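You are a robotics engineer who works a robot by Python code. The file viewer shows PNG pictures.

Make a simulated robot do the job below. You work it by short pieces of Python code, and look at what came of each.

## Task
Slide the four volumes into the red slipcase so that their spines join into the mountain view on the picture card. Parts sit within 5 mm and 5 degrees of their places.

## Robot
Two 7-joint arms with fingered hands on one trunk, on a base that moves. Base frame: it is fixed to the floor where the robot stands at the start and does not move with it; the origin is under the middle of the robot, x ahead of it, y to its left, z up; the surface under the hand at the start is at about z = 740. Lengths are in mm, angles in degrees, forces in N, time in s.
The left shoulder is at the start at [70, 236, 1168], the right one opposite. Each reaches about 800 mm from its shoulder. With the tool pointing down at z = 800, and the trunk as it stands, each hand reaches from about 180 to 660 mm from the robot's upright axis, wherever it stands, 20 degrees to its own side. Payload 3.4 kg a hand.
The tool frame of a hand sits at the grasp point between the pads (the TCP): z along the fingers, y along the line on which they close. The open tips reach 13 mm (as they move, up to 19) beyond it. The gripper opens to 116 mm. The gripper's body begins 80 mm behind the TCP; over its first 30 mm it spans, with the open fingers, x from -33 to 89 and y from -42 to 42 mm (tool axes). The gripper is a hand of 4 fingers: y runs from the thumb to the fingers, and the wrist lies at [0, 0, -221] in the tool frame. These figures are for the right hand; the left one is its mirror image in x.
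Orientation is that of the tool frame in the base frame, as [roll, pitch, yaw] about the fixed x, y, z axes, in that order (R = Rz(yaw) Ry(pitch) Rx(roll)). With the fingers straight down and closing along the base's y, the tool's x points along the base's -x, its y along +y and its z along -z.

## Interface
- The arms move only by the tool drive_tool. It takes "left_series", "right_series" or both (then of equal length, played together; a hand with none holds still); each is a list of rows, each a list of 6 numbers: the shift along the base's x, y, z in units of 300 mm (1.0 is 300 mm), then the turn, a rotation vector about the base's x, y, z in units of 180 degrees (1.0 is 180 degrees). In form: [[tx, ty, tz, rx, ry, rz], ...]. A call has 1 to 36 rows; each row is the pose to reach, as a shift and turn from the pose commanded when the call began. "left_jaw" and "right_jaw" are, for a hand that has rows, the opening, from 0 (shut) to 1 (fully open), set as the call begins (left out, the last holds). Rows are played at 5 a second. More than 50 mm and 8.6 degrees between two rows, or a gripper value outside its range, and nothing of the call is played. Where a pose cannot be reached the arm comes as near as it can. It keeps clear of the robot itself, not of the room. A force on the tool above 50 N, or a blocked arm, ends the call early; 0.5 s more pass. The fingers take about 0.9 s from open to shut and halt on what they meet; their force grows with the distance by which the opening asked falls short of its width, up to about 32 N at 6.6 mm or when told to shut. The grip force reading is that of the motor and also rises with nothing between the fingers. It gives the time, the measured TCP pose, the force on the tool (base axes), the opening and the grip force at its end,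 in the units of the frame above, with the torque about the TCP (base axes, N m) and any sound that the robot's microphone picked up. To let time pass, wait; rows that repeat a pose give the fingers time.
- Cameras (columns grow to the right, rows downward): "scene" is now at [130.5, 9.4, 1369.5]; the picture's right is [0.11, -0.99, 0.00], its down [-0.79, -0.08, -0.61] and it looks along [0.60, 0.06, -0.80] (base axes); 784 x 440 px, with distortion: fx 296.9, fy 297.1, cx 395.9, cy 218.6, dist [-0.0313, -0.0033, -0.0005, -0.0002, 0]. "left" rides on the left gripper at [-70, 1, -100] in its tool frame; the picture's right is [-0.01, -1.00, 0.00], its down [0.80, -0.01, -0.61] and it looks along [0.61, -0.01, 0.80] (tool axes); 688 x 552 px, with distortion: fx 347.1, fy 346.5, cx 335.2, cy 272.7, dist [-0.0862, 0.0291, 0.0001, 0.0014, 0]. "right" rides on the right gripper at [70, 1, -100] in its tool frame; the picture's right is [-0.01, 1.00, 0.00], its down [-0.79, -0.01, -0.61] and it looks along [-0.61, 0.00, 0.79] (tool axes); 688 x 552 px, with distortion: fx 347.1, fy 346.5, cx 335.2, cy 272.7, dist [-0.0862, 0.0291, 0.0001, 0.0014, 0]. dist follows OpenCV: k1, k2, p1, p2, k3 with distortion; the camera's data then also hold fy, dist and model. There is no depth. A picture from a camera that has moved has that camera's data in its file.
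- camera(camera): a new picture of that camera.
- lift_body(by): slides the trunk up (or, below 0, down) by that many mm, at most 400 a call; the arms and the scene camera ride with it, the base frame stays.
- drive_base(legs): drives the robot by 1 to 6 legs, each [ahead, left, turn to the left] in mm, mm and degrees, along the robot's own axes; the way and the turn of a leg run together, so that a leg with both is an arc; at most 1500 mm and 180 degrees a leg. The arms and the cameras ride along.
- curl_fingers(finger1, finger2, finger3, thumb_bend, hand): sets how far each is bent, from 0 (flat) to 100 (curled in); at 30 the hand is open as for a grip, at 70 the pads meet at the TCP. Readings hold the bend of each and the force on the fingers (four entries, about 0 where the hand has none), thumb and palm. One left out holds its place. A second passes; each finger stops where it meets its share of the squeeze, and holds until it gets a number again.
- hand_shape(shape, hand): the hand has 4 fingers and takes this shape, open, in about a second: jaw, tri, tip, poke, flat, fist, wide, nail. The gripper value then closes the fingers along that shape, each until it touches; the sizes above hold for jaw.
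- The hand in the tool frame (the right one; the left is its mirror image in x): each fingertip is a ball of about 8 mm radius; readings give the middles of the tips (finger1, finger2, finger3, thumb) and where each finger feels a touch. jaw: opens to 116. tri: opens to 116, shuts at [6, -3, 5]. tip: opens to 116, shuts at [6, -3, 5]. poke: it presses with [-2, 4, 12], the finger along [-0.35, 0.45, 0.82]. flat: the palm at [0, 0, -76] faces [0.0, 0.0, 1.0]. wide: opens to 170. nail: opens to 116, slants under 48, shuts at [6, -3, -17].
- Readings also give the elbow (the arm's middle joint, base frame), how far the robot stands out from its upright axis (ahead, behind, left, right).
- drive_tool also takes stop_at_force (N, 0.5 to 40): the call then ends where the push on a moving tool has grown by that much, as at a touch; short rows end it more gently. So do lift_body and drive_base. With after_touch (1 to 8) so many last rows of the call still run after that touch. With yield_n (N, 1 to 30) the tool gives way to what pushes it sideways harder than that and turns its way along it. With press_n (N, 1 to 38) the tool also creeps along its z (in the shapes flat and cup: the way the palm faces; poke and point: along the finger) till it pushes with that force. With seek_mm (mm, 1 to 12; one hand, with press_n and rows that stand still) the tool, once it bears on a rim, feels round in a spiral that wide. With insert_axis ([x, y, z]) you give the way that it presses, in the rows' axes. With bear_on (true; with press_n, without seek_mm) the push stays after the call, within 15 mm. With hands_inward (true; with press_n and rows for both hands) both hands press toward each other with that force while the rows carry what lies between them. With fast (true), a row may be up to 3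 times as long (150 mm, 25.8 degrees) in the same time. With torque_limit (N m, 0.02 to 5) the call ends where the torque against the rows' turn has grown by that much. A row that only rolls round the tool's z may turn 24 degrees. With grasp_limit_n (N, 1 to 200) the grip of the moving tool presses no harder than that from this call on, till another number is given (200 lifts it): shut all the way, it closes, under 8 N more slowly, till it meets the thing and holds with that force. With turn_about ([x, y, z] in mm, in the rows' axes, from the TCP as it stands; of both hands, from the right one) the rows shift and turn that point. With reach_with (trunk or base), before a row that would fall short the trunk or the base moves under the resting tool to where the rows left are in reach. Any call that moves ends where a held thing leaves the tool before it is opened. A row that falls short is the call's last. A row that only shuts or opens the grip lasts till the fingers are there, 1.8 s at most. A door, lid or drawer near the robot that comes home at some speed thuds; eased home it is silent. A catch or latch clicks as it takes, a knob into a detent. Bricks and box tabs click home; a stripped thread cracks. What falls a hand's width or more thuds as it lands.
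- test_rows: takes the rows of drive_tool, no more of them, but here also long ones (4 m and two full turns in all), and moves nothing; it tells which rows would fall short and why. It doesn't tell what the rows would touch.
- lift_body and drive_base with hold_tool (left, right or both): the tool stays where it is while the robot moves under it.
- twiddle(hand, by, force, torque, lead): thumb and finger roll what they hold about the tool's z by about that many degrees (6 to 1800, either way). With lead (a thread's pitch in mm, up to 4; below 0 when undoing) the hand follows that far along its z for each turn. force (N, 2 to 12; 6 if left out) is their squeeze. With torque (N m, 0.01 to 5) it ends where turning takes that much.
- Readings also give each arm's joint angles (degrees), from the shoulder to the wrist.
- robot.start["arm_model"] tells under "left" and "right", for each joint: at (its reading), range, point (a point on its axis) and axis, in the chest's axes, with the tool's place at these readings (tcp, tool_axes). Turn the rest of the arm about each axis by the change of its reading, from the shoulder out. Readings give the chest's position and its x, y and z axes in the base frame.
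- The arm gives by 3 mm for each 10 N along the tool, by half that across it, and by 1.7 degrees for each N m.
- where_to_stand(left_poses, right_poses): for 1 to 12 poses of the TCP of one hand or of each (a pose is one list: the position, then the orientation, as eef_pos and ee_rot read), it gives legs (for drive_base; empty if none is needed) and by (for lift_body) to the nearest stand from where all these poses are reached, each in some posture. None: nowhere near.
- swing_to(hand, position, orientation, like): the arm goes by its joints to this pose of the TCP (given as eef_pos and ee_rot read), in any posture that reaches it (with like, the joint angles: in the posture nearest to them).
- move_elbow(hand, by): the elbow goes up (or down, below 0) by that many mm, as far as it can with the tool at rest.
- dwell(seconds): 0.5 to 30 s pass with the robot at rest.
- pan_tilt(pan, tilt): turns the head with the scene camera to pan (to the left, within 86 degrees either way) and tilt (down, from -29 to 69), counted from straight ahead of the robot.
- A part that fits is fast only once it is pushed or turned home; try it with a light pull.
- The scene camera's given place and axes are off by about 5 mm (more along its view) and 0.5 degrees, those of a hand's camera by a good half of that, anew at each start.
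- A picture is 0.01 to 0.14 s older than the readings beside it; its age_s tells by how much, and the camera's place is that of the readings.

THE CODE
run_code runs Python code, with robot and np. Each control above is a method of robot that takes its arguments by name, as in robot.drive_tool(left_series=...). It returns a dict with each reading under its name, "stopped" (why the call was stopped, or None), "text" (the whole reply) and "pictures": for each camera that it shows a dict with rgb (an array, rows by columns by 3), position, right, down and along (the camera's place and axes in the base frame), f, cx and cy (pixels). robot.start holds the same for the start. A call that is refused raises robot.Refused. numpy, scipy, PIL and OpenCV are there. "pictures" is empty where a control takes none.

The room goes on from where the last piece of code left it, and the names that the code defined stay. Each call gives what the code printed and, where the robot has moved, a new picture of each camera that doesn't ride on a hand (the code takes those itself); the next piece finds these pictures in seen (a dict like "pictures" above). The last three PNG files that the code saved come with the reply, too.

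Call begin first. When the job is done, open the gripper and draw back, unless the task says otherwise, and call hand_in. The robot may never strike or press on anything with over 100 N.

Request:
begin()

```text
The code runs in /workdir/runs/start0.
t: 0.0
left_eef_pos: [491.8, 329.9, 1118.8]
left_ee_rot: [-180.0, -0.1, 179.9]
left_wrist_force: [0.4, 0.4, 0.1]
left_moment: [0.0, 0.03, 0.02]
left_width: 115.9
left_grasp_force: 0.2
left_shape: jaw
left_bend: [30.0, 30.0, 30.0, 30.0]
left_finger forces: [0.1, 0.0, 0.0, 0.0, 0.0, 0.0]
left_fingertips: [[-18.8, 65.8, 5.0], [18.7, 64.9, 4.9], [18.7, -65.9, 5.1], [-19.2, -65.9, 5.1]]
left_joint angles: [101.2, 56.3, -74.2, 86.0, -85.1, 115.3, -58.4]
left_elbow: [238.3, 447.0, 1211.5]
right_eef_pos: [450.5, -64.3, 1110.9]
right_ee_rot: [-180.0, 0.0, 180.0]
right_wrist_force: [-0.1, 0.0, 0.6]
right_moment: [0.01, 0.02, -0.03]
right_width: 116.3
right_grasp_force: 0.0
right_shape: jaw
right_bend: [30.0, 30.0, 30.0, 30.0]
right_finger forces: [0.0, 0.1, 0.0, 0.0, 0.0, 0.0]
right_fingertips: [[18.9, 65.9, 4.7], [-18.8, 65.6, 4.4], [-18.7, -66.6, 5.0], [19.2, -65.9, 4.9]]
right_joint angles: [94.8, 22.1, -66.3, 91.2, 95.3, -115.2, -18.8]
right_elbow: [328.7, -313.6, 1202.3]
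trunk travel left (down, up): [-675.0, 265.0]
robot x, y, heading: [-0.2, 0.3, 0.0]
stands out: [587.0, 263.0, 517.0, 385.0]
chest position: [3.4, 1.3, 1168.8]
chest axes: [[1.0, 0.0, -0.003], [0.0, 1.0, -0.0009], [0.003, 0.0009, 1.0]]
head pan, tilt: [6.1, 52.5]
at 0 s; pictures: scene
```

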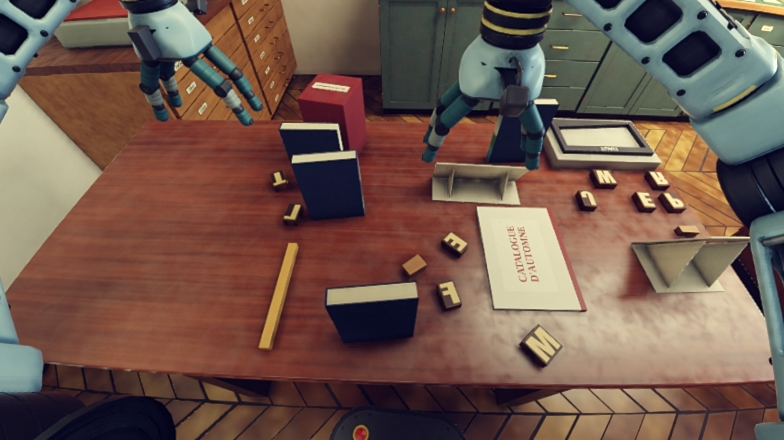

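```python
from PIL import Image
import cv2
print(robot.start.keys())
print(robot.start['arm_model'])
def save(p,name,scale=1):
    im=Image.fromarray(p['rgb'])
    if scale!=1: im=im.resize((int(im.width*scale),int(im.height*scale)),Image.LANCZOS)
    im.save(name)
for c in ['scene','left','right']:
    r=robot.camera(camera=c)
    p=r['pictures'][c]
    print(c,{k:v for k,v in p.items() if k!='rgb'})
    save(p,c+'.png',2 if c=='scene' else 1.5)
```

```text
dict_keys(['stopped', 'text', 't', 'left_eef_pos', 'left_ee_rot', 'left_wrist_force', 'left_moment', 'left_width', 'left_grasp_force', 'left_shape', 'left_bend', 'left_finger forces', 'left_fingertips', 'left_joint angles', 'left_elbow', 'right_eef_pos', 'right_ee_rot', 'right_wrist_force', 'right_moment', 'right_width', 'right_grasp_force', 'right_shape', 'right_bend', 'right_finger forces', 'right_fingertips', 'right_joint angles', 'right_elbow', 'trunk travel left (down, up)', 'robot x, y, heading', 'stands out', 'chest position', 'chest axes', 'head pan, tilt', 'pictures', 'arm_model'])
{'left': {'at': [101.17, 56.28, -74.23, 85.96, -85.15, 115.26, -58.38], 'range': [[-66.0, 170.0], [-23.0, 147.0], [-147.0, 147.0], [2.0, 144.0], [-164.0, 164.0], [-115.0, 115.0], [-172.0, 172.0]], 'point': [[66.5, 168.1, 0.4], [66.5, 235.0, 0.5], [111.1, 303.3, 9.5], [236.3, 447.2, 42.7], [324.9, 425.9, 86.8], [483.4, 328.0, 175.5], [483.7, 328.0, 120.5]], 'axis': [[0.0, -1.0, -0.0009], [-0.1966, -0.0009, 0.9805], [-0.5443, -0.8317, -0.1099], [0.4109, -0.1501, -0.8992], [-0.7679, 0.4747, -0.4301], [0.5244, 0.8515, 0.0035], [-0.0051, -0.001, 1.0]], 'slides': [False, False, False, False, False, False, False], 'tcp': [484.6, 328.2, -45.9], 'tool_axes': [[-1.0, 0.0001, -0.0051], [0.0, 1.0, 0.001], [0.0051, 0.001, -1.0]]}, 'right': {'at':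 [94.77, 22.06, -66.33, 91.21, 95.33, -115.24, -18.76], 'range': [[-66.0, 170.0], [-23.0, 147.0], [-147.0, 147.0], [2.0, 144.0], [-164.0, 164.0], [-115.0, 115.0], [-172.0, 172.0]], 'point': [[66.5, -170.3, 0.1], [66.5, -237.2, 0.1], [142.2, -268.0, 6.6], [327.8, -315.6, 34.2], [382.5, -242.7, 78.3], [442.1, -66.0, 166.8], [442.3, -66.0, 111.8]], 'axis': [[0.0, -1.0, -0.0009], [0.0862, 0.0009, -0.9963], [0.9233, -0.3757, 0.0796], [-0.2292, -0.3729, 0.8991], [0.2886, 0.8562, 0.4286], [0.9469, -0.3215, 0.0046], [0.0051, 0.0007, -1.0]], 'slides': [False, False, False, False, False, False, False], 'tcp': [443.2, -65.8, -54.6], 'tool_axes': [[-1.0, -0.0001, -0.0051], [-0.0001, 1.0, 0.0007], [0.0051, 0.0007, -1.0]]}}
scene {'position': array([ 130.5,    9.4, 1369.5]), 'right': array([ 1.063e-01, -9.943e-01,  6.000e-04]), 'down': array([-0.7904, -0.0849, -0.6066]), 'along': array([ 0.6032,  0.064 , -0.795 ]), 'f': 296.9, 'cx': 395.9, 'cy': 218.6, 'fy': 297.1, 'dist': array([-0.0313, -0.0033, -0.0005, -0.0002,  0.    ]), 'model': 'radial', 'age_s': 0.1}
left {'position': array([ 561.6,  329. , 1218.2]), 'right': array([ 1.e-02, -1.e+00,  8.e-04]), 'down': array([-0.7947, -0.0074,  0.6069]), 'along': array([-0.6069, -0.0066, -0.7947]), 'f': 347.1, 'cx': 335.2, 'cy': 272.7, 'fy': 346.5, 'dist': array([-0.0862,  0.0291,  0.0001,  0.0014,  0.    ]), 'model': 'radial', 'age_s': 0.094}
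right {'position': array([ 379.5,  -63. , 1210.4]), 'right': array([ 0.0074,  1.    , -0.0015]), 'down': array([ 0.7946, -0.005 ,  0.607 ]), 'along': array([ 0.607 , -0.0057, -0.7946]), 'f': 347.1, 'cx': 335.2, 'cy': 272.7, 'fy': 346.5, 'dist': array([-0.0862,  0.0291,  0.0001,  0.0014,  0.    ]), 'model': 'radial', 'age_s': 0.108}
at 0 s; pictures: scene.png, left.png, right.png
```

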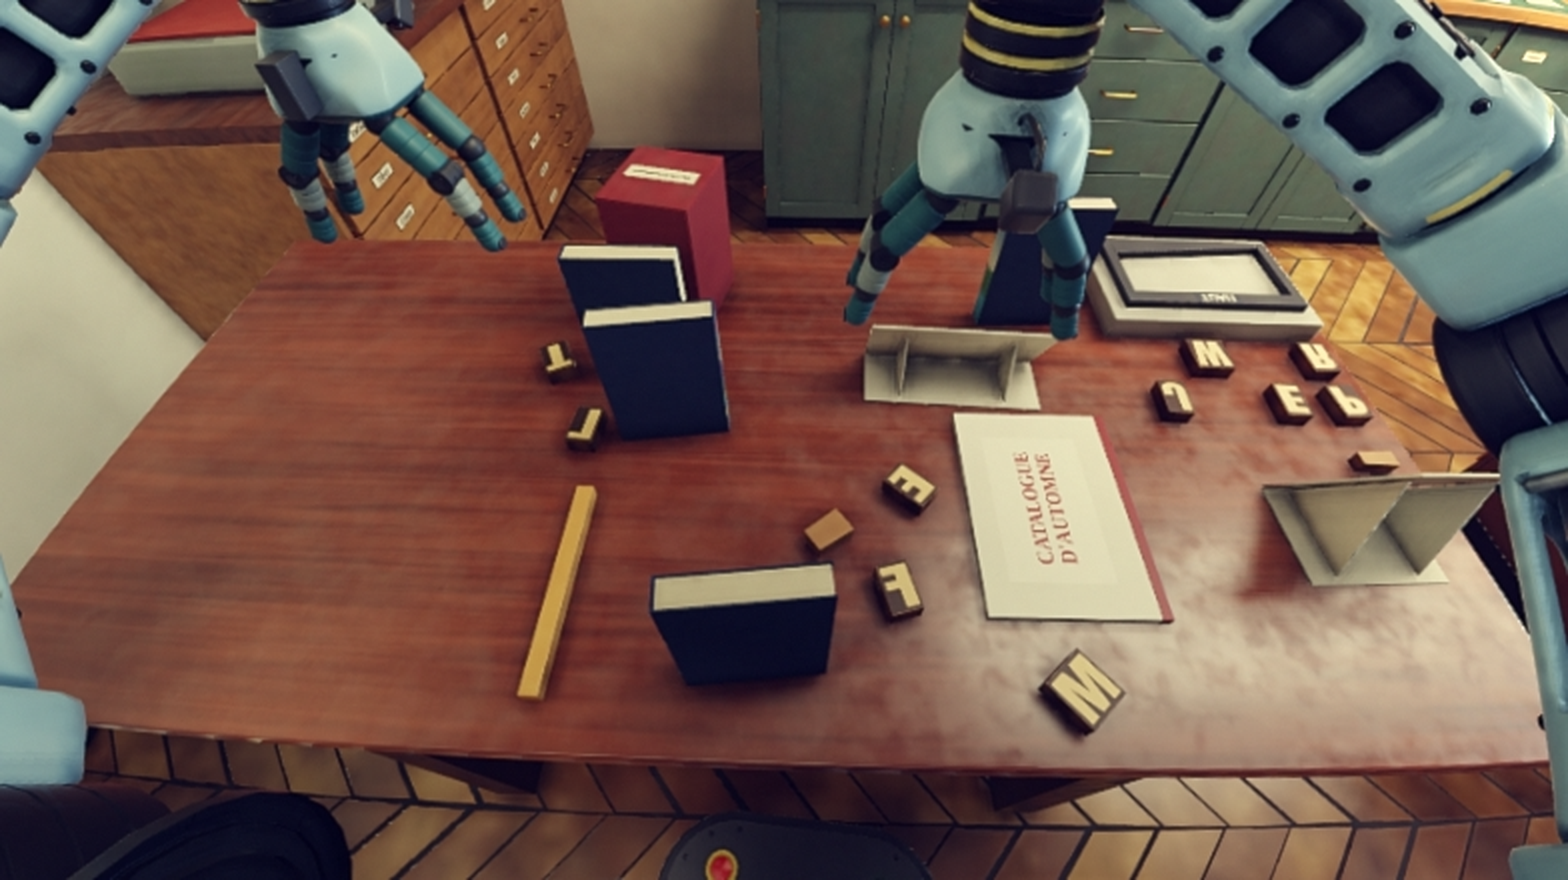

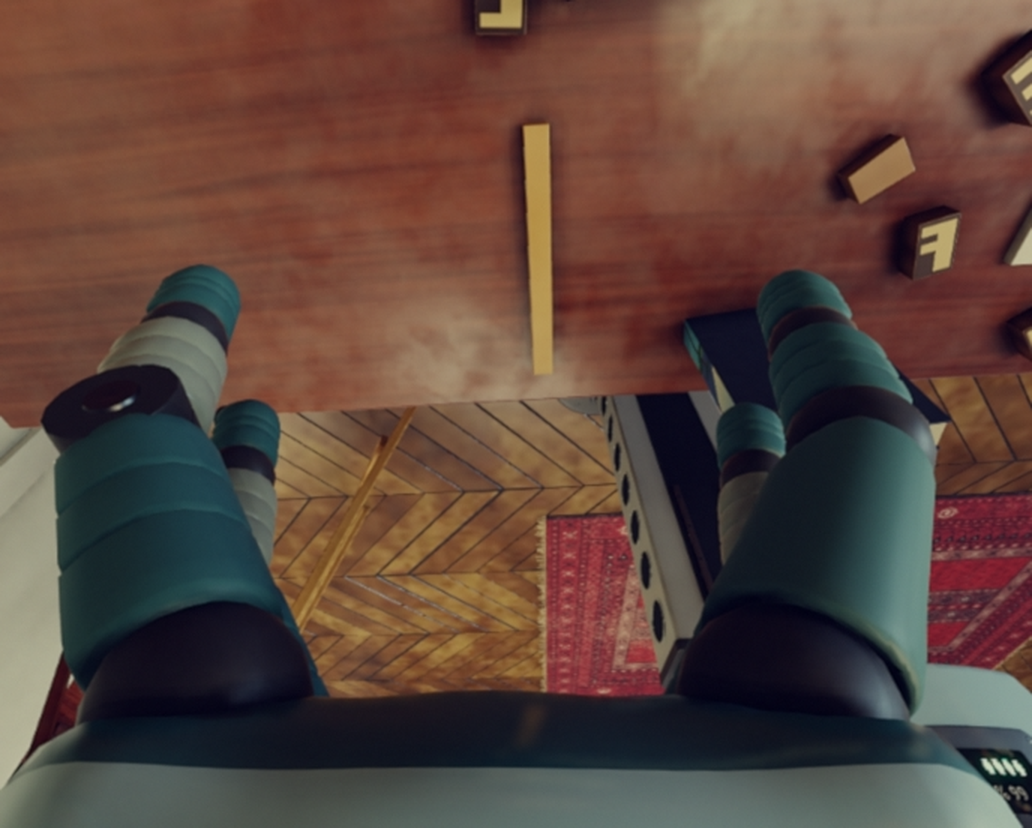

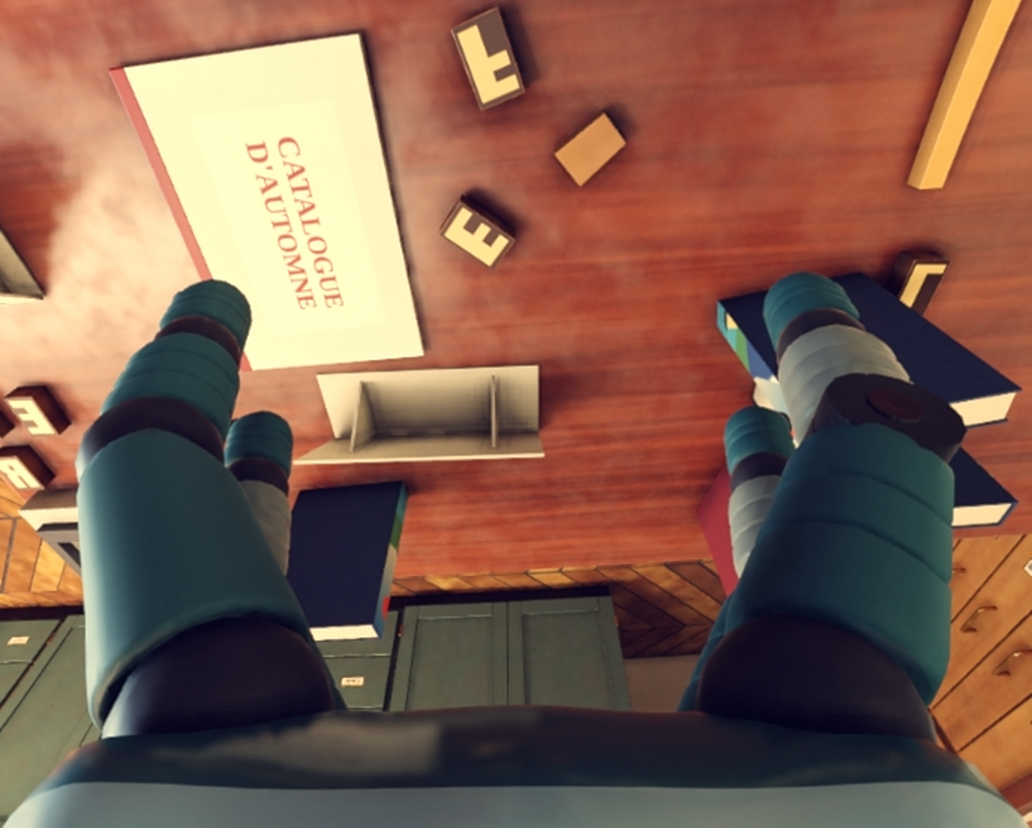

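```python
from scipy.spatial.transform import Rotation as Rot
import time
def Kd(p):
    K=np.array([[p['f'],0,p['cx']],[0,p.get('fy',p['f']),p['cy']],[0,0,1.]])
    return K,np.array(p['dist'],float)
def Rc(p): return np.array([p['right'],p['down'],p['along']],float)
def ray(p,u,v):
    K,d=Kd(p)
    x=cv2.undistortPointsIter(np.array([[[u,v]]],float),K,d,None,None,(cv2.TERM_CRITERIA_COUNT|cv2.TERM_CRITERIA_EPS,100,1e-9))[0,0]
    r=Rc(p).T@np.array([x[0],x[1],1.]); return r/np.linalg.norm(r)
def onz(p,u,v,z=740):
    r=ray(p,u,v); o=np.array(p['position'],float)
    return o+r*(z-o[2])/r[2]
def proj(p,X):
    X=np.atleast_2d(np.array(X,float)); K,d=Kd(p)
    Xc=(X-np.array(p['position']))@Rc(p).T
    return cv2.projectPoints(Xc,np.zeros(3),np.zeros(3),K,d)[0][:,0,:]
def tri(obs):
    A=np.zeros((3,3));b=np.zeros(3)
    for p,u,v in obs:
        r=ray(p,u,v);M=np.eye(3)-np.outer(r,r);A+=M;b+=M@np.array(p['position'])
    X=np.linalg.solve(A,b)
    return X,[np.round(proj(p,X)[0]-[u,v],1) for p,u,v in obs]
def cam(c): return robot.camera(camera=c)['pictures'][c]
np.set_printoptions(precision=1,suppress=True,linewidth=160)
S0=cam('scene')
for n,(u,v) in dict(tFL=(148,121),tNL=(45,364),tNR=(780,382),tFR=(690,122),b1a=(343,342),b1b=(413,336),b2a=(311,219),b2b=(364,215),card1a=(432,200),card1b=(520,204),card2a=(656,292),card2b=(724,291),b4a=(487,162),case_r=(366,138)).items():
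    print(n,onz(S0,u,v))
pics=[]
for pan,tilt in [(60,30),(0,20),(-60,30)]:
    r=robot.pan_tilt(pan=pan,tilt=tilt)
    p=cam('scene');pics.append(p)
    save(p,f'pan{pan}.png',1.6)
```

```text
tFL [ 960.4 1018.6  740. ]
tNL [159.1 733.7 740. ]
tNR [ 278.3 -754.1  740. ]
tFR [1178.9 -990.4  740. ]
b1a [282.6 133.5 740. ]
b1b [309.9  -7.2 740. ]
b2a [582.6 285.3 740. ]
b2b [611.1 146.8 740. ]
card1a [684.1 -33.6 740. ]
card1b [ 695.9 -278.6  740. ]
card2a [ 460.4 -558.6  740. ]
card2b [ 477.  -730.4  740. ]
b4a [ 860.4 -200.3  740. ]
case_r [937.1 196.6 740. ]
at 5 s; pictures: scene, pan60.png, pan0.png, pan-60.png
```

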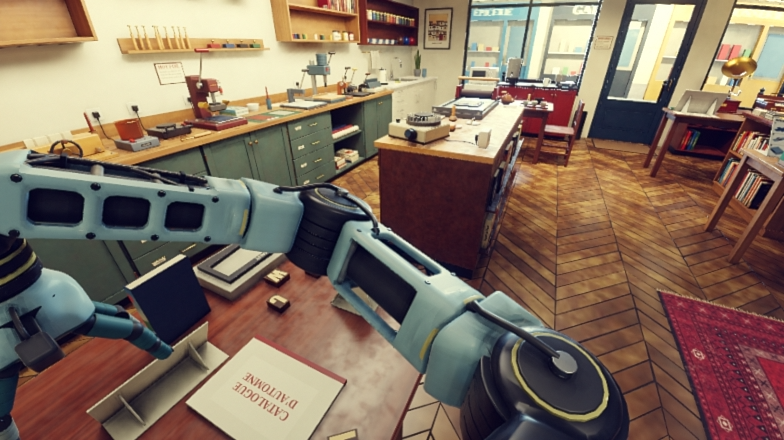

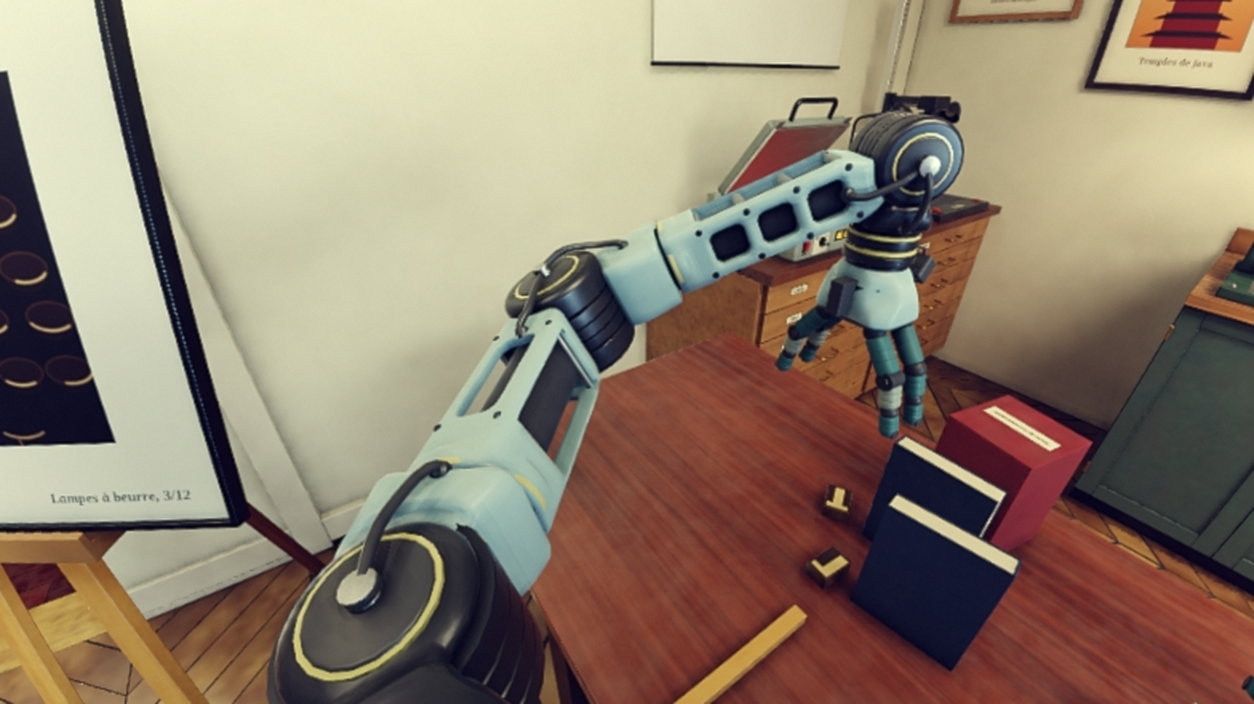

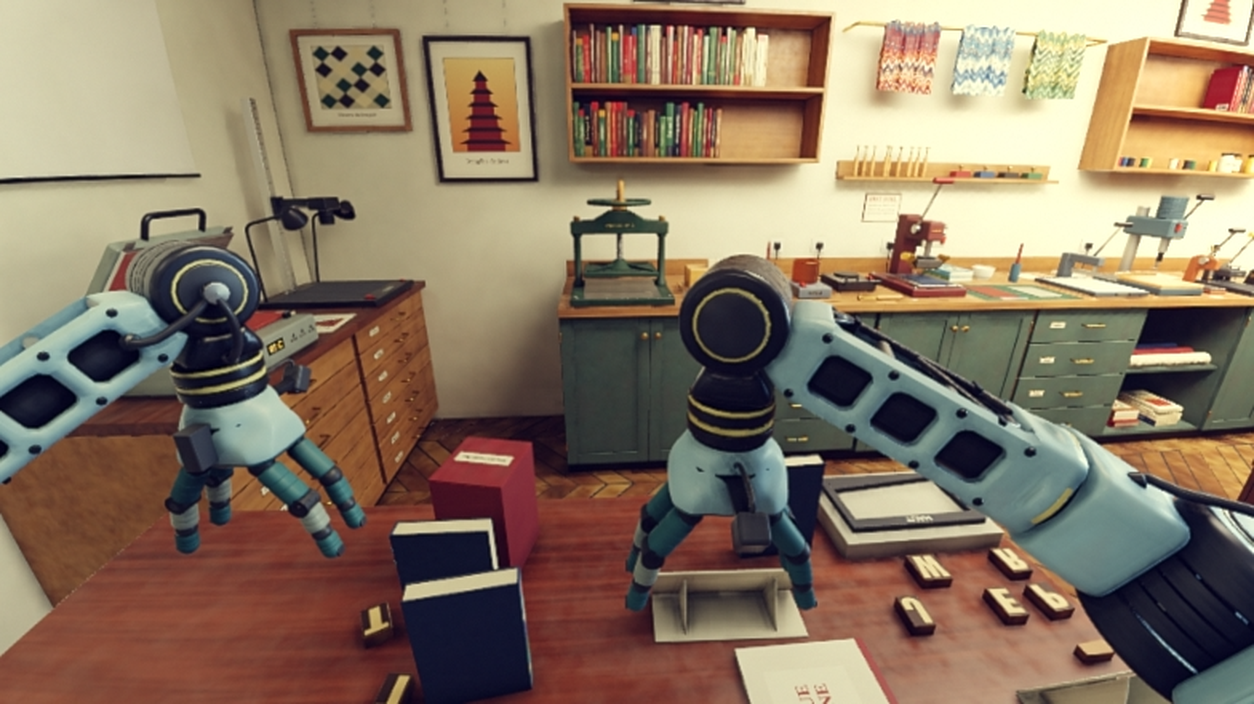

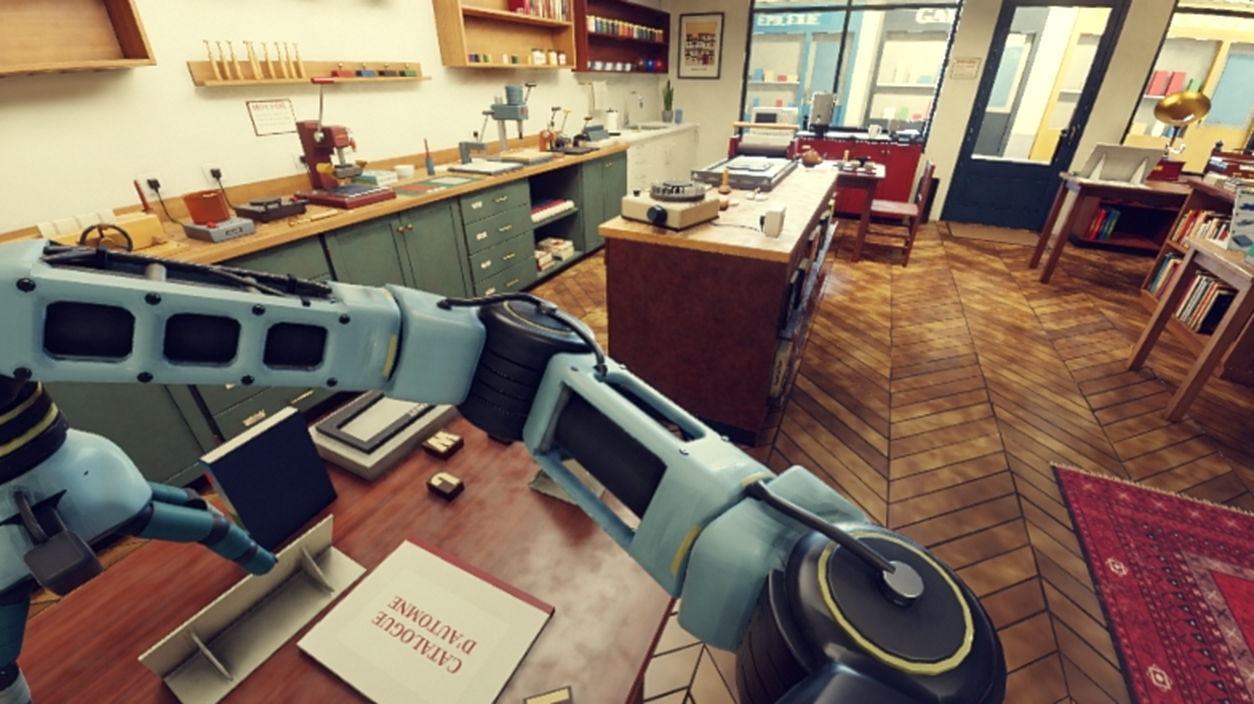

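```python
p=pics[1]
for n,(u,v) in dict(cabL=(568,470),cabM=(860,452),cabR=(1240,430),drawer_far=(436,418),drawer_near=(378,505)).items():
    print(n,onz(p,u/1.6,v/1.6,0))
p=pics[2]
for n,(u,v) in dict(isl_near=(755,447),isl_left=(612,400),isl_far=(822,290),cab=(560,280),rug=(1053,465),tleg=(1170,420),tleg2=(1130,370)).items():
    print(n,onz(p,u/1.6,v/1.6,0))
print('isl top',onz(p,600/1.6,232/1.6,900),onz(p,787/1.6,255/1.6,900))
print('table',onz(p,672/1.6,598/1.6,740),onz(p,640/1.6,690/1.6,740),onz(p,470/1.6,420/1.6,740))
for pan,tilt in [(-85,50),(-35,45),(85,50)]:
    r=robot.pan_tilt(pan=pan,tilt=tilt)
    p=cam('scene');pics.append(p)
    save(p,f'pan{pan}.png',1.6)
```

```text
cabL [2216.   336.3    0. ]
cabM [ 2379.7 -1242.8     0. ]
cabR [ 2553.7 -3785.5     0. ]
drawer_far [2764.5 1232.     0. ]
drawer_near [1928.3 1177.3    0. ]
isl_near [  428.7 -1719.5     0. ]
isl_left [ 1156.2 -1699.4     0. ]
isl_far [  528.6 -3705.7     0. ]
cab [ 2371.7 -2852.1     0. ]
rug [ -725.5 -2240.      0. ]
tleg [-1320.7 -2923.6    -0. ]
tleg2 [-1274.1 -3429.8     0. ]
isl top [ 1083.4 -1533.1   900. ] [  413.2 -1627.2   900. ]
table [ 259.3 -471.2  740. ] [ 239.4 -339.6  740. ] [ 832.7 -621.3  740. ]
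at 10 s; pictures: scene, pan-85.png, pan-35.png, pan85.png
```

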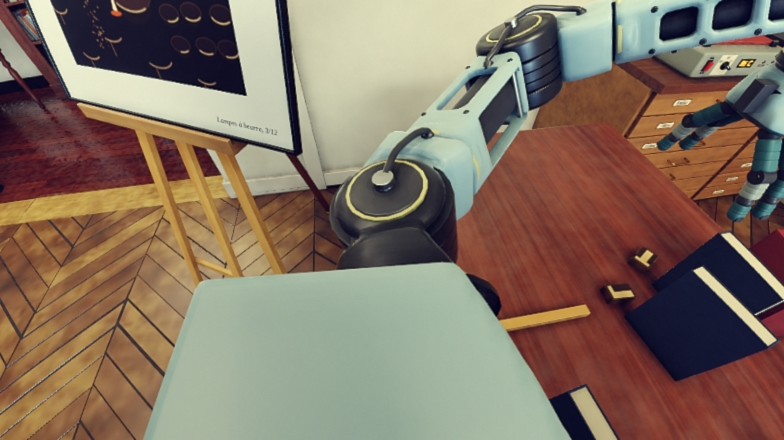

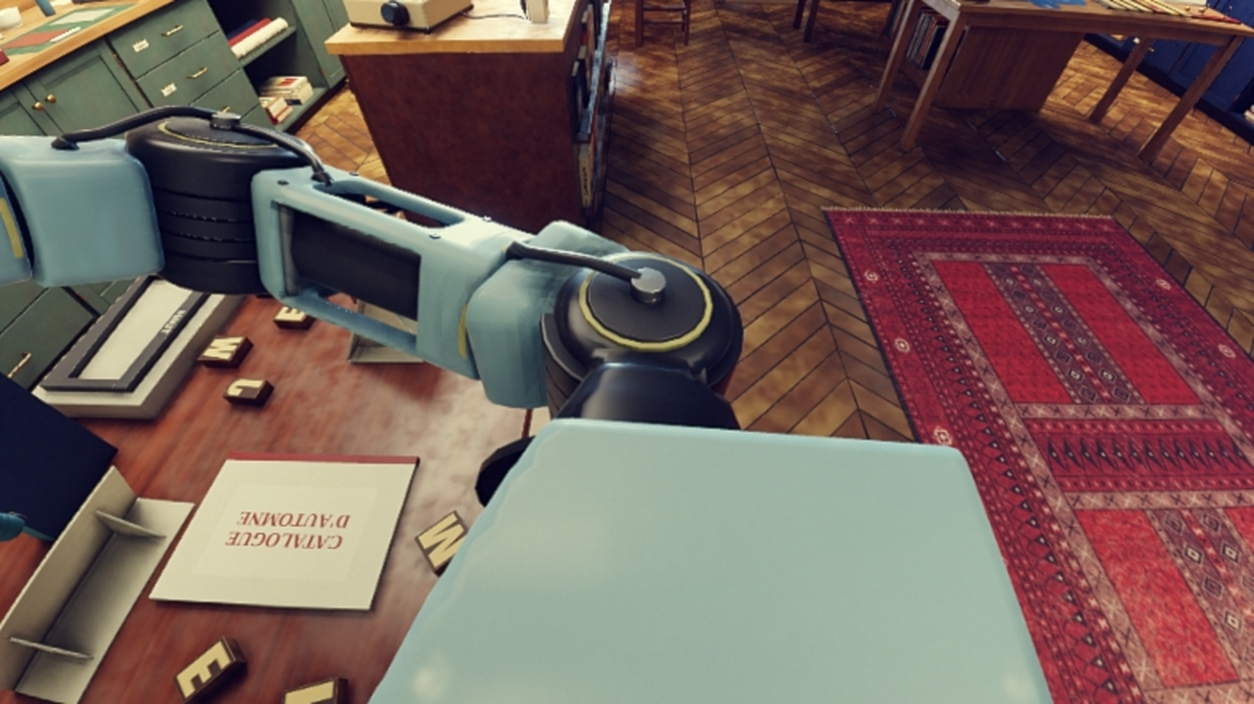

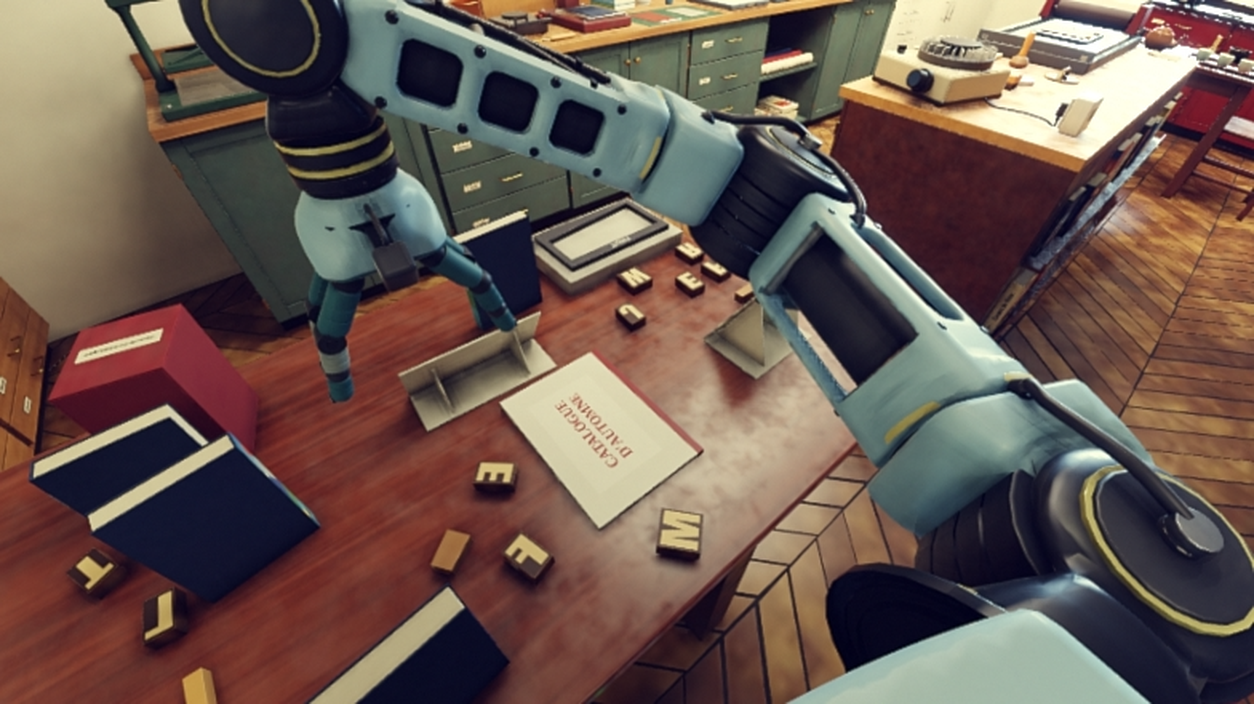

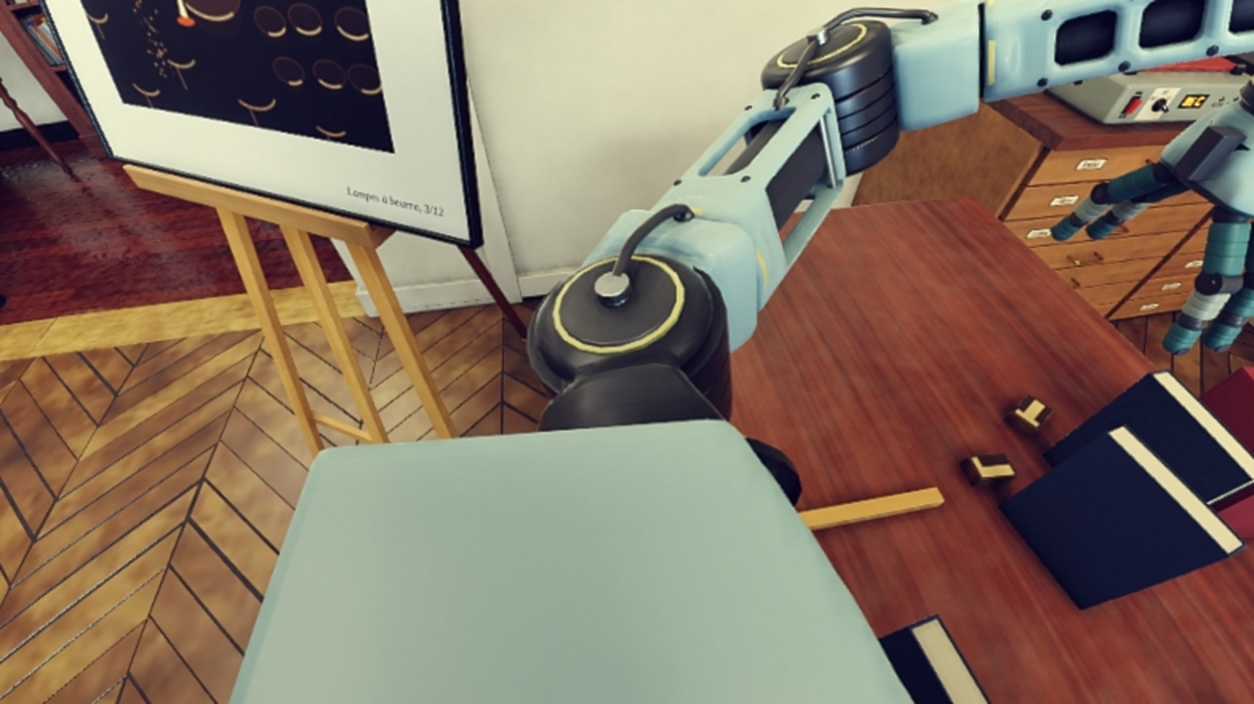

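```python
for n,(u,v) in dict(FL=(297,241),L2=(10,585),N1=(90,728),N2=(1540,762),R1=(1530,640),R2=(1410,450),R3=(1345,352),F2=(960,247),F3=(740,245)).items():
    print(n,onz(S0,u/2,v/2))
def crop(p,box,name,s=4):
    im=Image.fromarray(p['rgb']).crop(box)
    im=im.resize((int(im.width*s),int(im.height*s)),Image.BICUBIC); im.save(name)
robot.pan_tilt(pan=10,tilt=40)
S1=cam('scene')
crop(S1,(260,100,460,320),'c1.png',5)
print(S1['position'])
```

```text
FL [ 963.5 1018.6  740. ]
L2 [285.2 969.4 740. ]
N1 [159.1 733.7 740. ]
N2 [ 279.7 -731.2  740. ]
R1 [ 411.  -795.9  740. ]
R2 [ 676. -784.  740.]
R3 [ 865.1 -778.   740. ]
F2 [1062.6 -192.1  740. ]
F3 [1025.3  197.3  740. ]
[ 140.6   16.7 1387.4]
at 12 s; pictures: scene, c1.png
```

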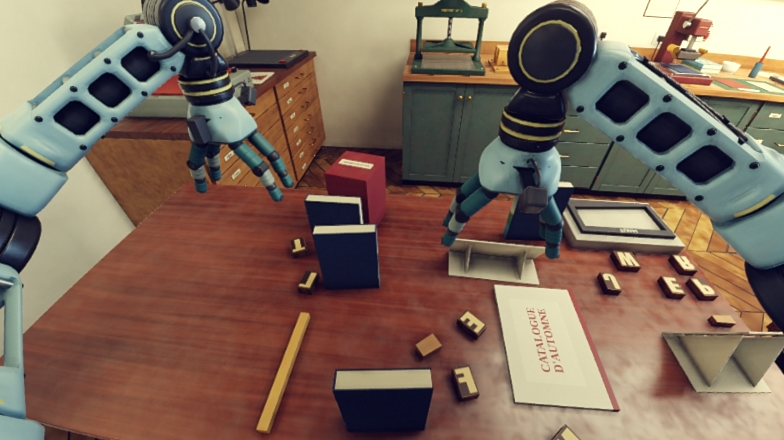

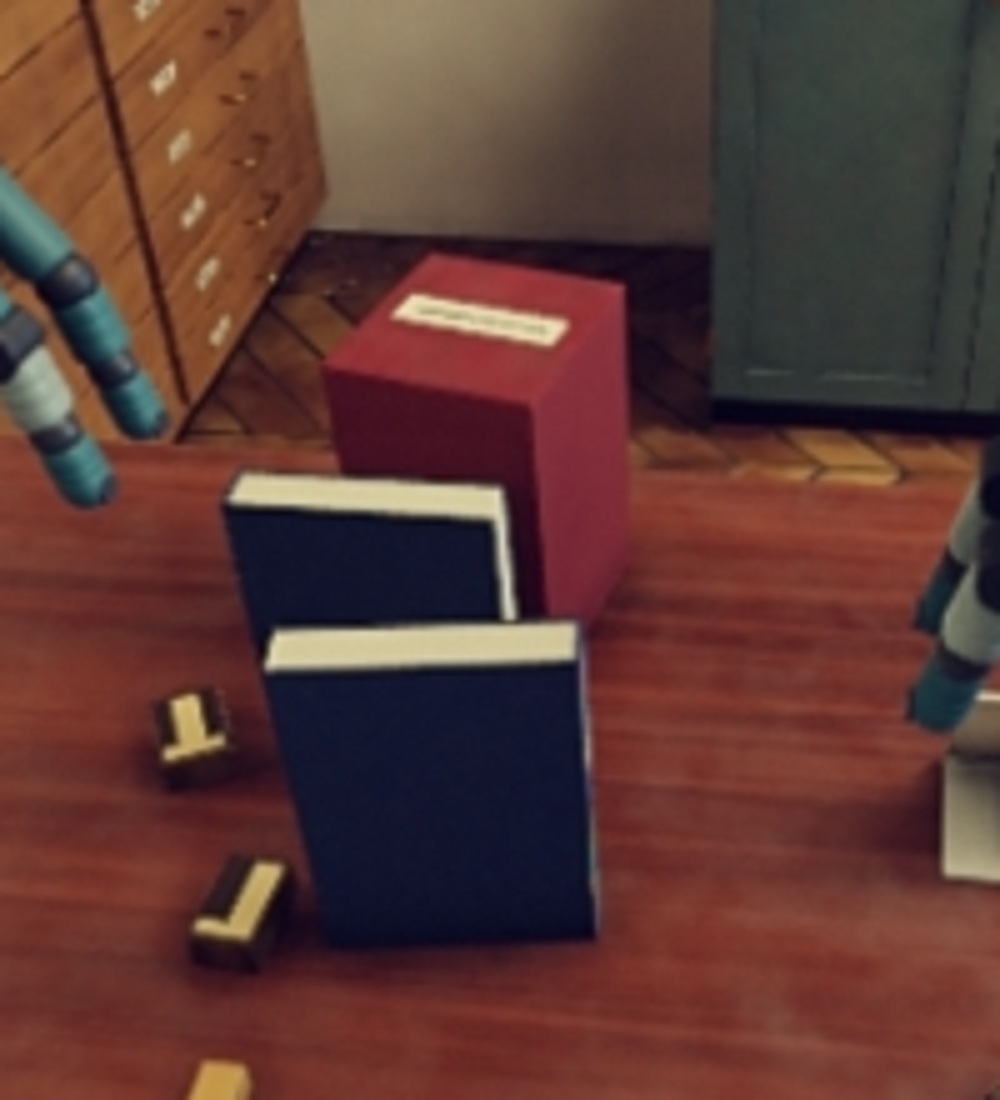

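```python
ST={}
def upd(r):
    for k,v in r.items():
        if k not in('pictures','text'): ST[k]=v
    return r
upd(robot.dwell(seconds=0.5))
def Rm(rpy): return Rot.from_euler('xyz',rpy,degrees=True).as_matrix()
def rpy(R): return Rot.from_matrix(R).as_euler('xyz',degrees=True)
def pose(h): return np.array(ST[h+'_eef_pos'],float),Rm(ST[h+'_ee_rot'])
def mkrows(h,wps,step=40,astep=7,n=None):
    p0,R0=pose(h); rows=[]; pa,Ra=p0,R0
    for p,R in wps:
        p=pa if p is None else np.array(p,float); R=Ra if R is None else R
        rv=Rot.from_matrix(R@Ra.T).as_rotvec()
        k=n or max(1,int(np.ceil(max(np.linalg.norm(p-pa)/step,np.degrees(np.linalg.norm(rv))/astep))))
        for i in range(1,k+1):
            pi=pa+(p-pa)*i/k; Ri=Rot.from_rotvec(rv*i/k).as_matrix()@Ra
            rows.append([float(x) for x in list((pi-p0)/300)+list(Rot.from_matrix(Ri@R0.T).as_rotvec()/np.pi)])
        pa,Ra=p,R
    return rows
def rep(h):
    print(h,'pos',np.array(ST[h+'_eef_pos']),'rot',np.array(ST[h+'_ee_rot']),'F',np.array(ST[h+'_wrist_force']),'M',ST[h+'_moment'],'w',ST[h+'_width'],'g',ST[h+'_grasp_force'],'q',np.array(ST[h+'_joint angles']),'elb',np.array(ST[h+'_elbow']))
def mv(h,p=None,R=None,jaw=None,step=40,astep=7,wps=None,hold=0,quiet=False,**kw):
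    rows=mkrows(h,wps or [(p,R)],step,astep); rows+= [rows[-1]]*hold
    assert len(rows)<=36,len(rows)
    a={h+'_series':rows}
    if jaw is not None: a[h+'_jaw']=jaw
    r=upd(robot.drive_tool(**a,**kw))
    if r['stopped']: print('STOPPED',r['stopped'])
    if not quiet: rep(h)
    return r
def test(h,p=None,R=None,wps=None):
    rows=mkrows(h,wps or [(p,R)],60,12)
    r=robot.test_rows(**{h+'_series':rows}); print(r['text']); return r
def Rtool(z,y):
    z=np.array(z,float);z/=np.linalg.norm(z);y=np.array(y,float);y-=z*(y@z);y/=np.linalg.norm(y)
    return np.column_stack([np.cross(y,z),y,z])
def Rz(a): return Rot.from_euler('z',a,degrees=True).as_matrix()
Rdown=Rm([180,0,180])
robot.pan_tilt(pan=10,tilt=60)
S2=cam('scene')
crop(S2,(290,230,450,350),'c1.png',7)
crop(S2,(260,30,420,200),'c2.png',6)
print(robot.dwell(seconds=0.5)['text'])
```

```text
t: 14.4
left_eef_pos: [492.2, 329.9, 1118.9]
left_ee_rot: [-179.9, -0.1, 179.9]
left_wrist_force: [0.2, -0.9, -0.4]
left_mean force: [0.07, 0.04, -0.22]
left_moment: [-0.01, 0.01, -0.01]
left_width: 115.9
left_grasp_force: 0.1
left_shape: jaw
left_bend: [30.0, 30.0, 30.0, 30.0]
left_finger forces: [0.0, 0.1, 0.1, 0.1, 0.1, 0.1]
left_fingertips: [[-18.8, 65.8, 5.0], [18.7, 64.9, 4.9], [18.7, -65.9, 5.1], [-19.2, -65.9, 5.1]]
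left_joint angles: [101.2, 56.2, -74.2, 85.7, -85.1, 115.3, -58.5]
left_elbow: [238.3, 447.0, 1211.5]
right_eef_pos: [450.3, -64.7, 1110.9]
right_ee_rot: [-180.0, 0.0, 180.0]
right_wrist_force: [0.7, -0.7, 0.1]
right_mean force: [-0.23, 0.04, -0.25]
right_moment: [0.0, 0.01, 0.03]
right_width: 116.3
right_grasp_force: 0.0
right_shape: jaw
right_bend: [30.0, 30.0, 30.0, 30.0]
right_finger forces: [0.1, 0.0, 0.0, 0.0, 0.0, 0.0]
right_fingertips: [[18.9, 65.9, 4.7], [-18.8, 65.6, 4.4], [-18.7, -66.6, 5.0], [19.2, -65.9, 4.9]]
right_joint angles: [94.8, 22.1, -66.3, 91.2, 95.4, -115.3, -18.8]
right_elbow: [329.6, -315.6, 1200.9]
trunk travel left (down, up): [-675.0, 265.0]
robot x, y, heading: [-0.2, 0.3, 0.0]
stands out: [587.0, 263.0, 517.0, 385.0]
chest position: [3.5, 1.3, 1168.8]
chest axes: [[1.0, 0.0, -0.003], [0.0, 1.0, -0.0009], [0.003, 0.0009, 1.0]]
head pan, tilt: [10.1, 59.9]
at 14 s; pictures: scene, c1.png, c2.png
```

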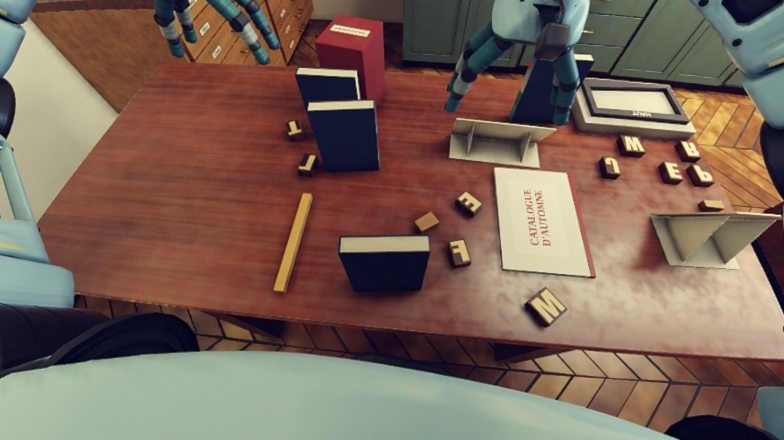

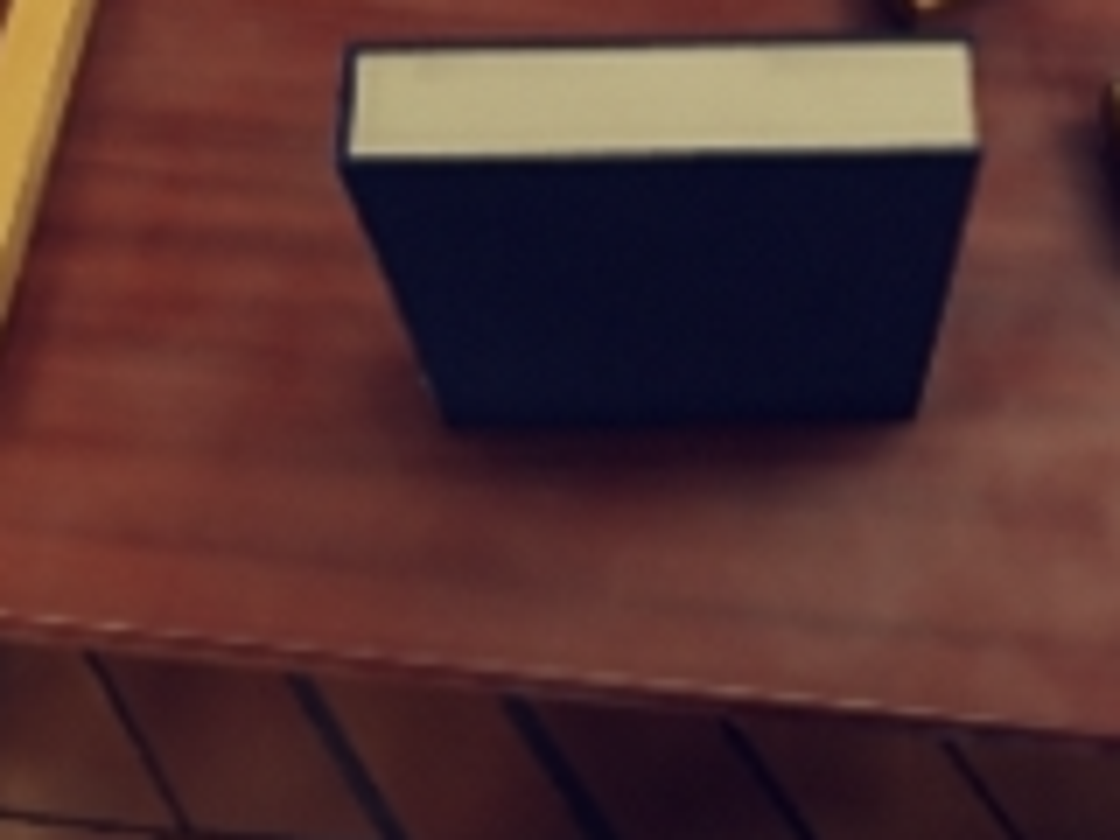

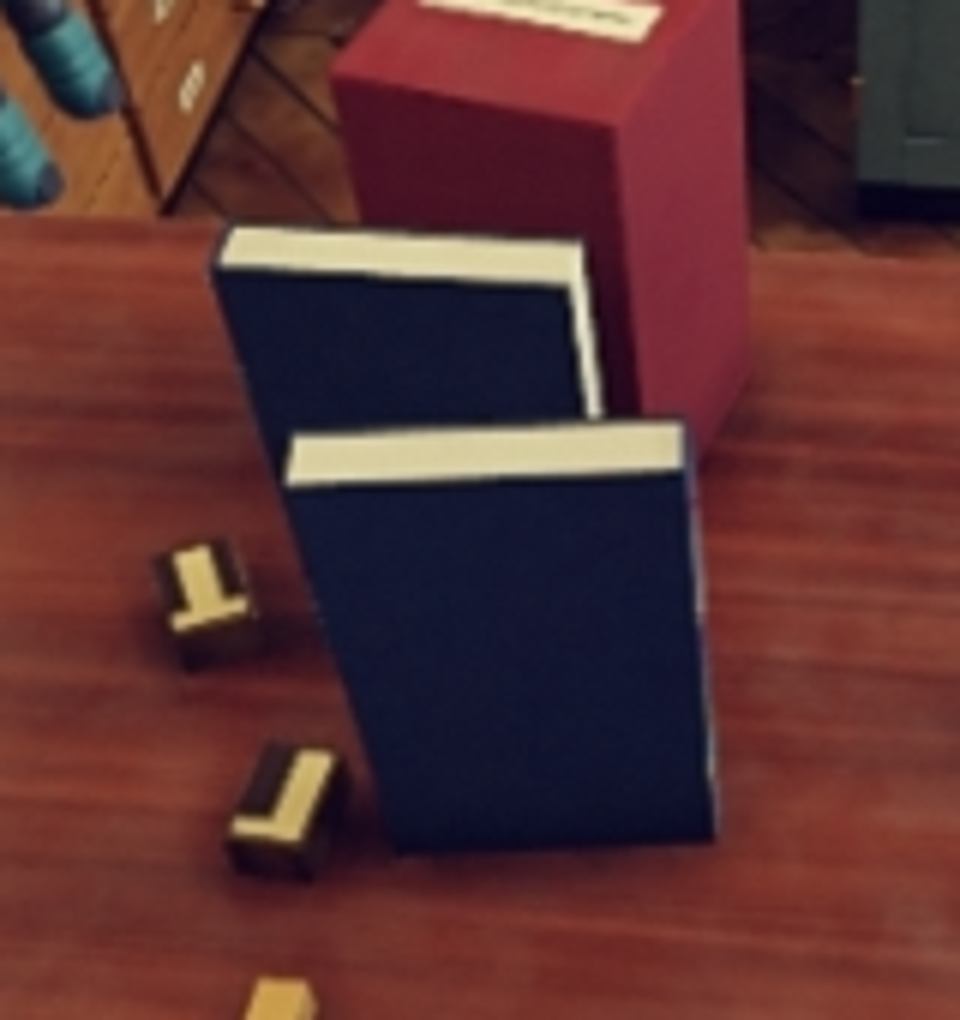

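```python
from scipy.optimize import least_squares
def cp(box,s,U,V): return (box[0]+(U+.5)/s-.5, box[1]+(V+.5)/s-.5)
# book frame: a = toward spine, b = z x a, origin centre of the bottom
def boxpt(par,c,z0=740):
    x,y,yaw,W,T,H=par
    return np.array([x,y,z0])+Rz(yaw)@np.array([c[0]*W/2,c[1]*T/2,c[2]*H])
def fitbox(obs,par0,free,z0=740):
    par0=np.array(par0,float)
    def f(q):
        par=par0.copy();par[free]=q
        return np.concatenate([proj(p,boxpt(par,c,z0))[0]-np.array(uv) for p,c,uv in obs])
    s=least_squares(f,par0[free]);par=par0.copy();par[free]=s.x
    print('fit',par,'res',np.round(s.fun,1));return par
b=(290,230);s=7
# spine toward +y (yaw~100): b axis = -x (near side)
o1=[(S2,(1,1,0),cp(b,s,447,427)),(S2,(-1,1,0),cp(b,s,916,419)),(S2,(1,1,1),cp(b,s,340,165)),(S2,(-1,1,1),cp(b,s,984,153)),(S2,(1,-1,1),cp(b,s,346,42)),(S2,(-1,-1,1),cp(b,s,973,35))]
B1=fitbox(o1,[300,60,100,140,30,200],[0,1,2,3,4,5])
b=(260,30);s=6
o2=[(S2,(-1,-1,0),cp(b,s,396,856)),(S2,(1,-1,0),cp(b,s,716,842)),(S2,(-1,-1,1),cp(b,s,283,490)),(S2,(1,-1,1),cp(b,s,691,473)),(S2,(-1,1,1),cp(b,s,290,431)),(S2,(1,1,1),cp(b,s,688,417))]
B2=fitbox(o2,[600,210,-80,140,30,200],[0,1,2,3,4,5])
o3=[(S2,(1,1,1),cp(b,s,211,269)),(S2,(-1,1,1),cp(b,s,569,289)),(S2,(1,-1,1),cp(b,s,227,222)),(S2,(-1,-1,1),cp(b,s,585,238))]
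B3=fitbox(o3,[720,280,100,B2[3],B2[4],B2[5]],[0,1,2,3,4])
```

```text
fit [311.9  65.9 101.1 141.6  29.6 199.7] res [ 0.3 -0.1  0.1 -0.1 -0.4 -0.1 -0.1  0.2  0.2  0.2  0.1 -0.2]
fit [610.3 217.7 -76.9 141.3  30.3 200. ] res [ 0.3 -0.1  0.2 -0.  -0.3 -0.  -0.2  0.1  0.   0.1  0.1 -0.1]
fit [714.7 283.   94.8 140.3  30.6 200. ] res [-0.4  0.1  0.3 -0.2  0.4 -0.1 -0.3  0.2]
at 14 s; pictures: none, as the robot has not moved
```

```python
def Rtilt(yaw,tilt,sgn):
    # tool z points down, tilted by `tilt` toward horizontal direction yaw; y = sgn * left of that direction
    d=Rz(yaw)@np.array([1,0,0.]);n=Rz(yaw)@np.array([0,1,0.])
    t=np.radians(tilt)
    return Rtool(d*np.sin(t)+np.array([0,0,-np.cos(t)]),sgn*n)
Rg=Rtilt(B1[2],30,-1); Rp=Rtilt(0,30,-1)
g=np.array([B1[0],B1[1],908])
test('right',wps=[(g+[0,0,110],Rg),(g,Rg),(g+[0,0,60],Rg),([450,40,968],Rtilt(40,30,-1)),([630,70,968],Rp),([630,70,908],Rp)])
Rg2=Rtilt(B2[2],30,1); Rp2=Rtilt(0,30,1)
g2=np.array([B2[0],B2[1],908])
test('left',wps=[(g2+[0,0,110],Rg2),(g2,Rg2),(g2+[0,0,60],Rg2),([520,350,968],Rtilt(-40,30,1)),([630,540,968],Rp2),([630,540,908],Rp2)])
```

```text
every row is in reach
right fingertips at the last pose, as now bent (base frame): [[647.0, 4.0, 914.0], [614.0, 4.0, 895.0], [614.0, 136.0, 895.0], [647.0, 136.0, 914.0]]
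every row is in reach
left fingertips at the last pose, as now bent (base frame): [[647.0, 605.0, 914.0], [614.0, 605.0, 895.0], [614.0, 473.0, 895.0], [647.0, 473.0, 914.0]]
at 14 s; pictures: scene
```

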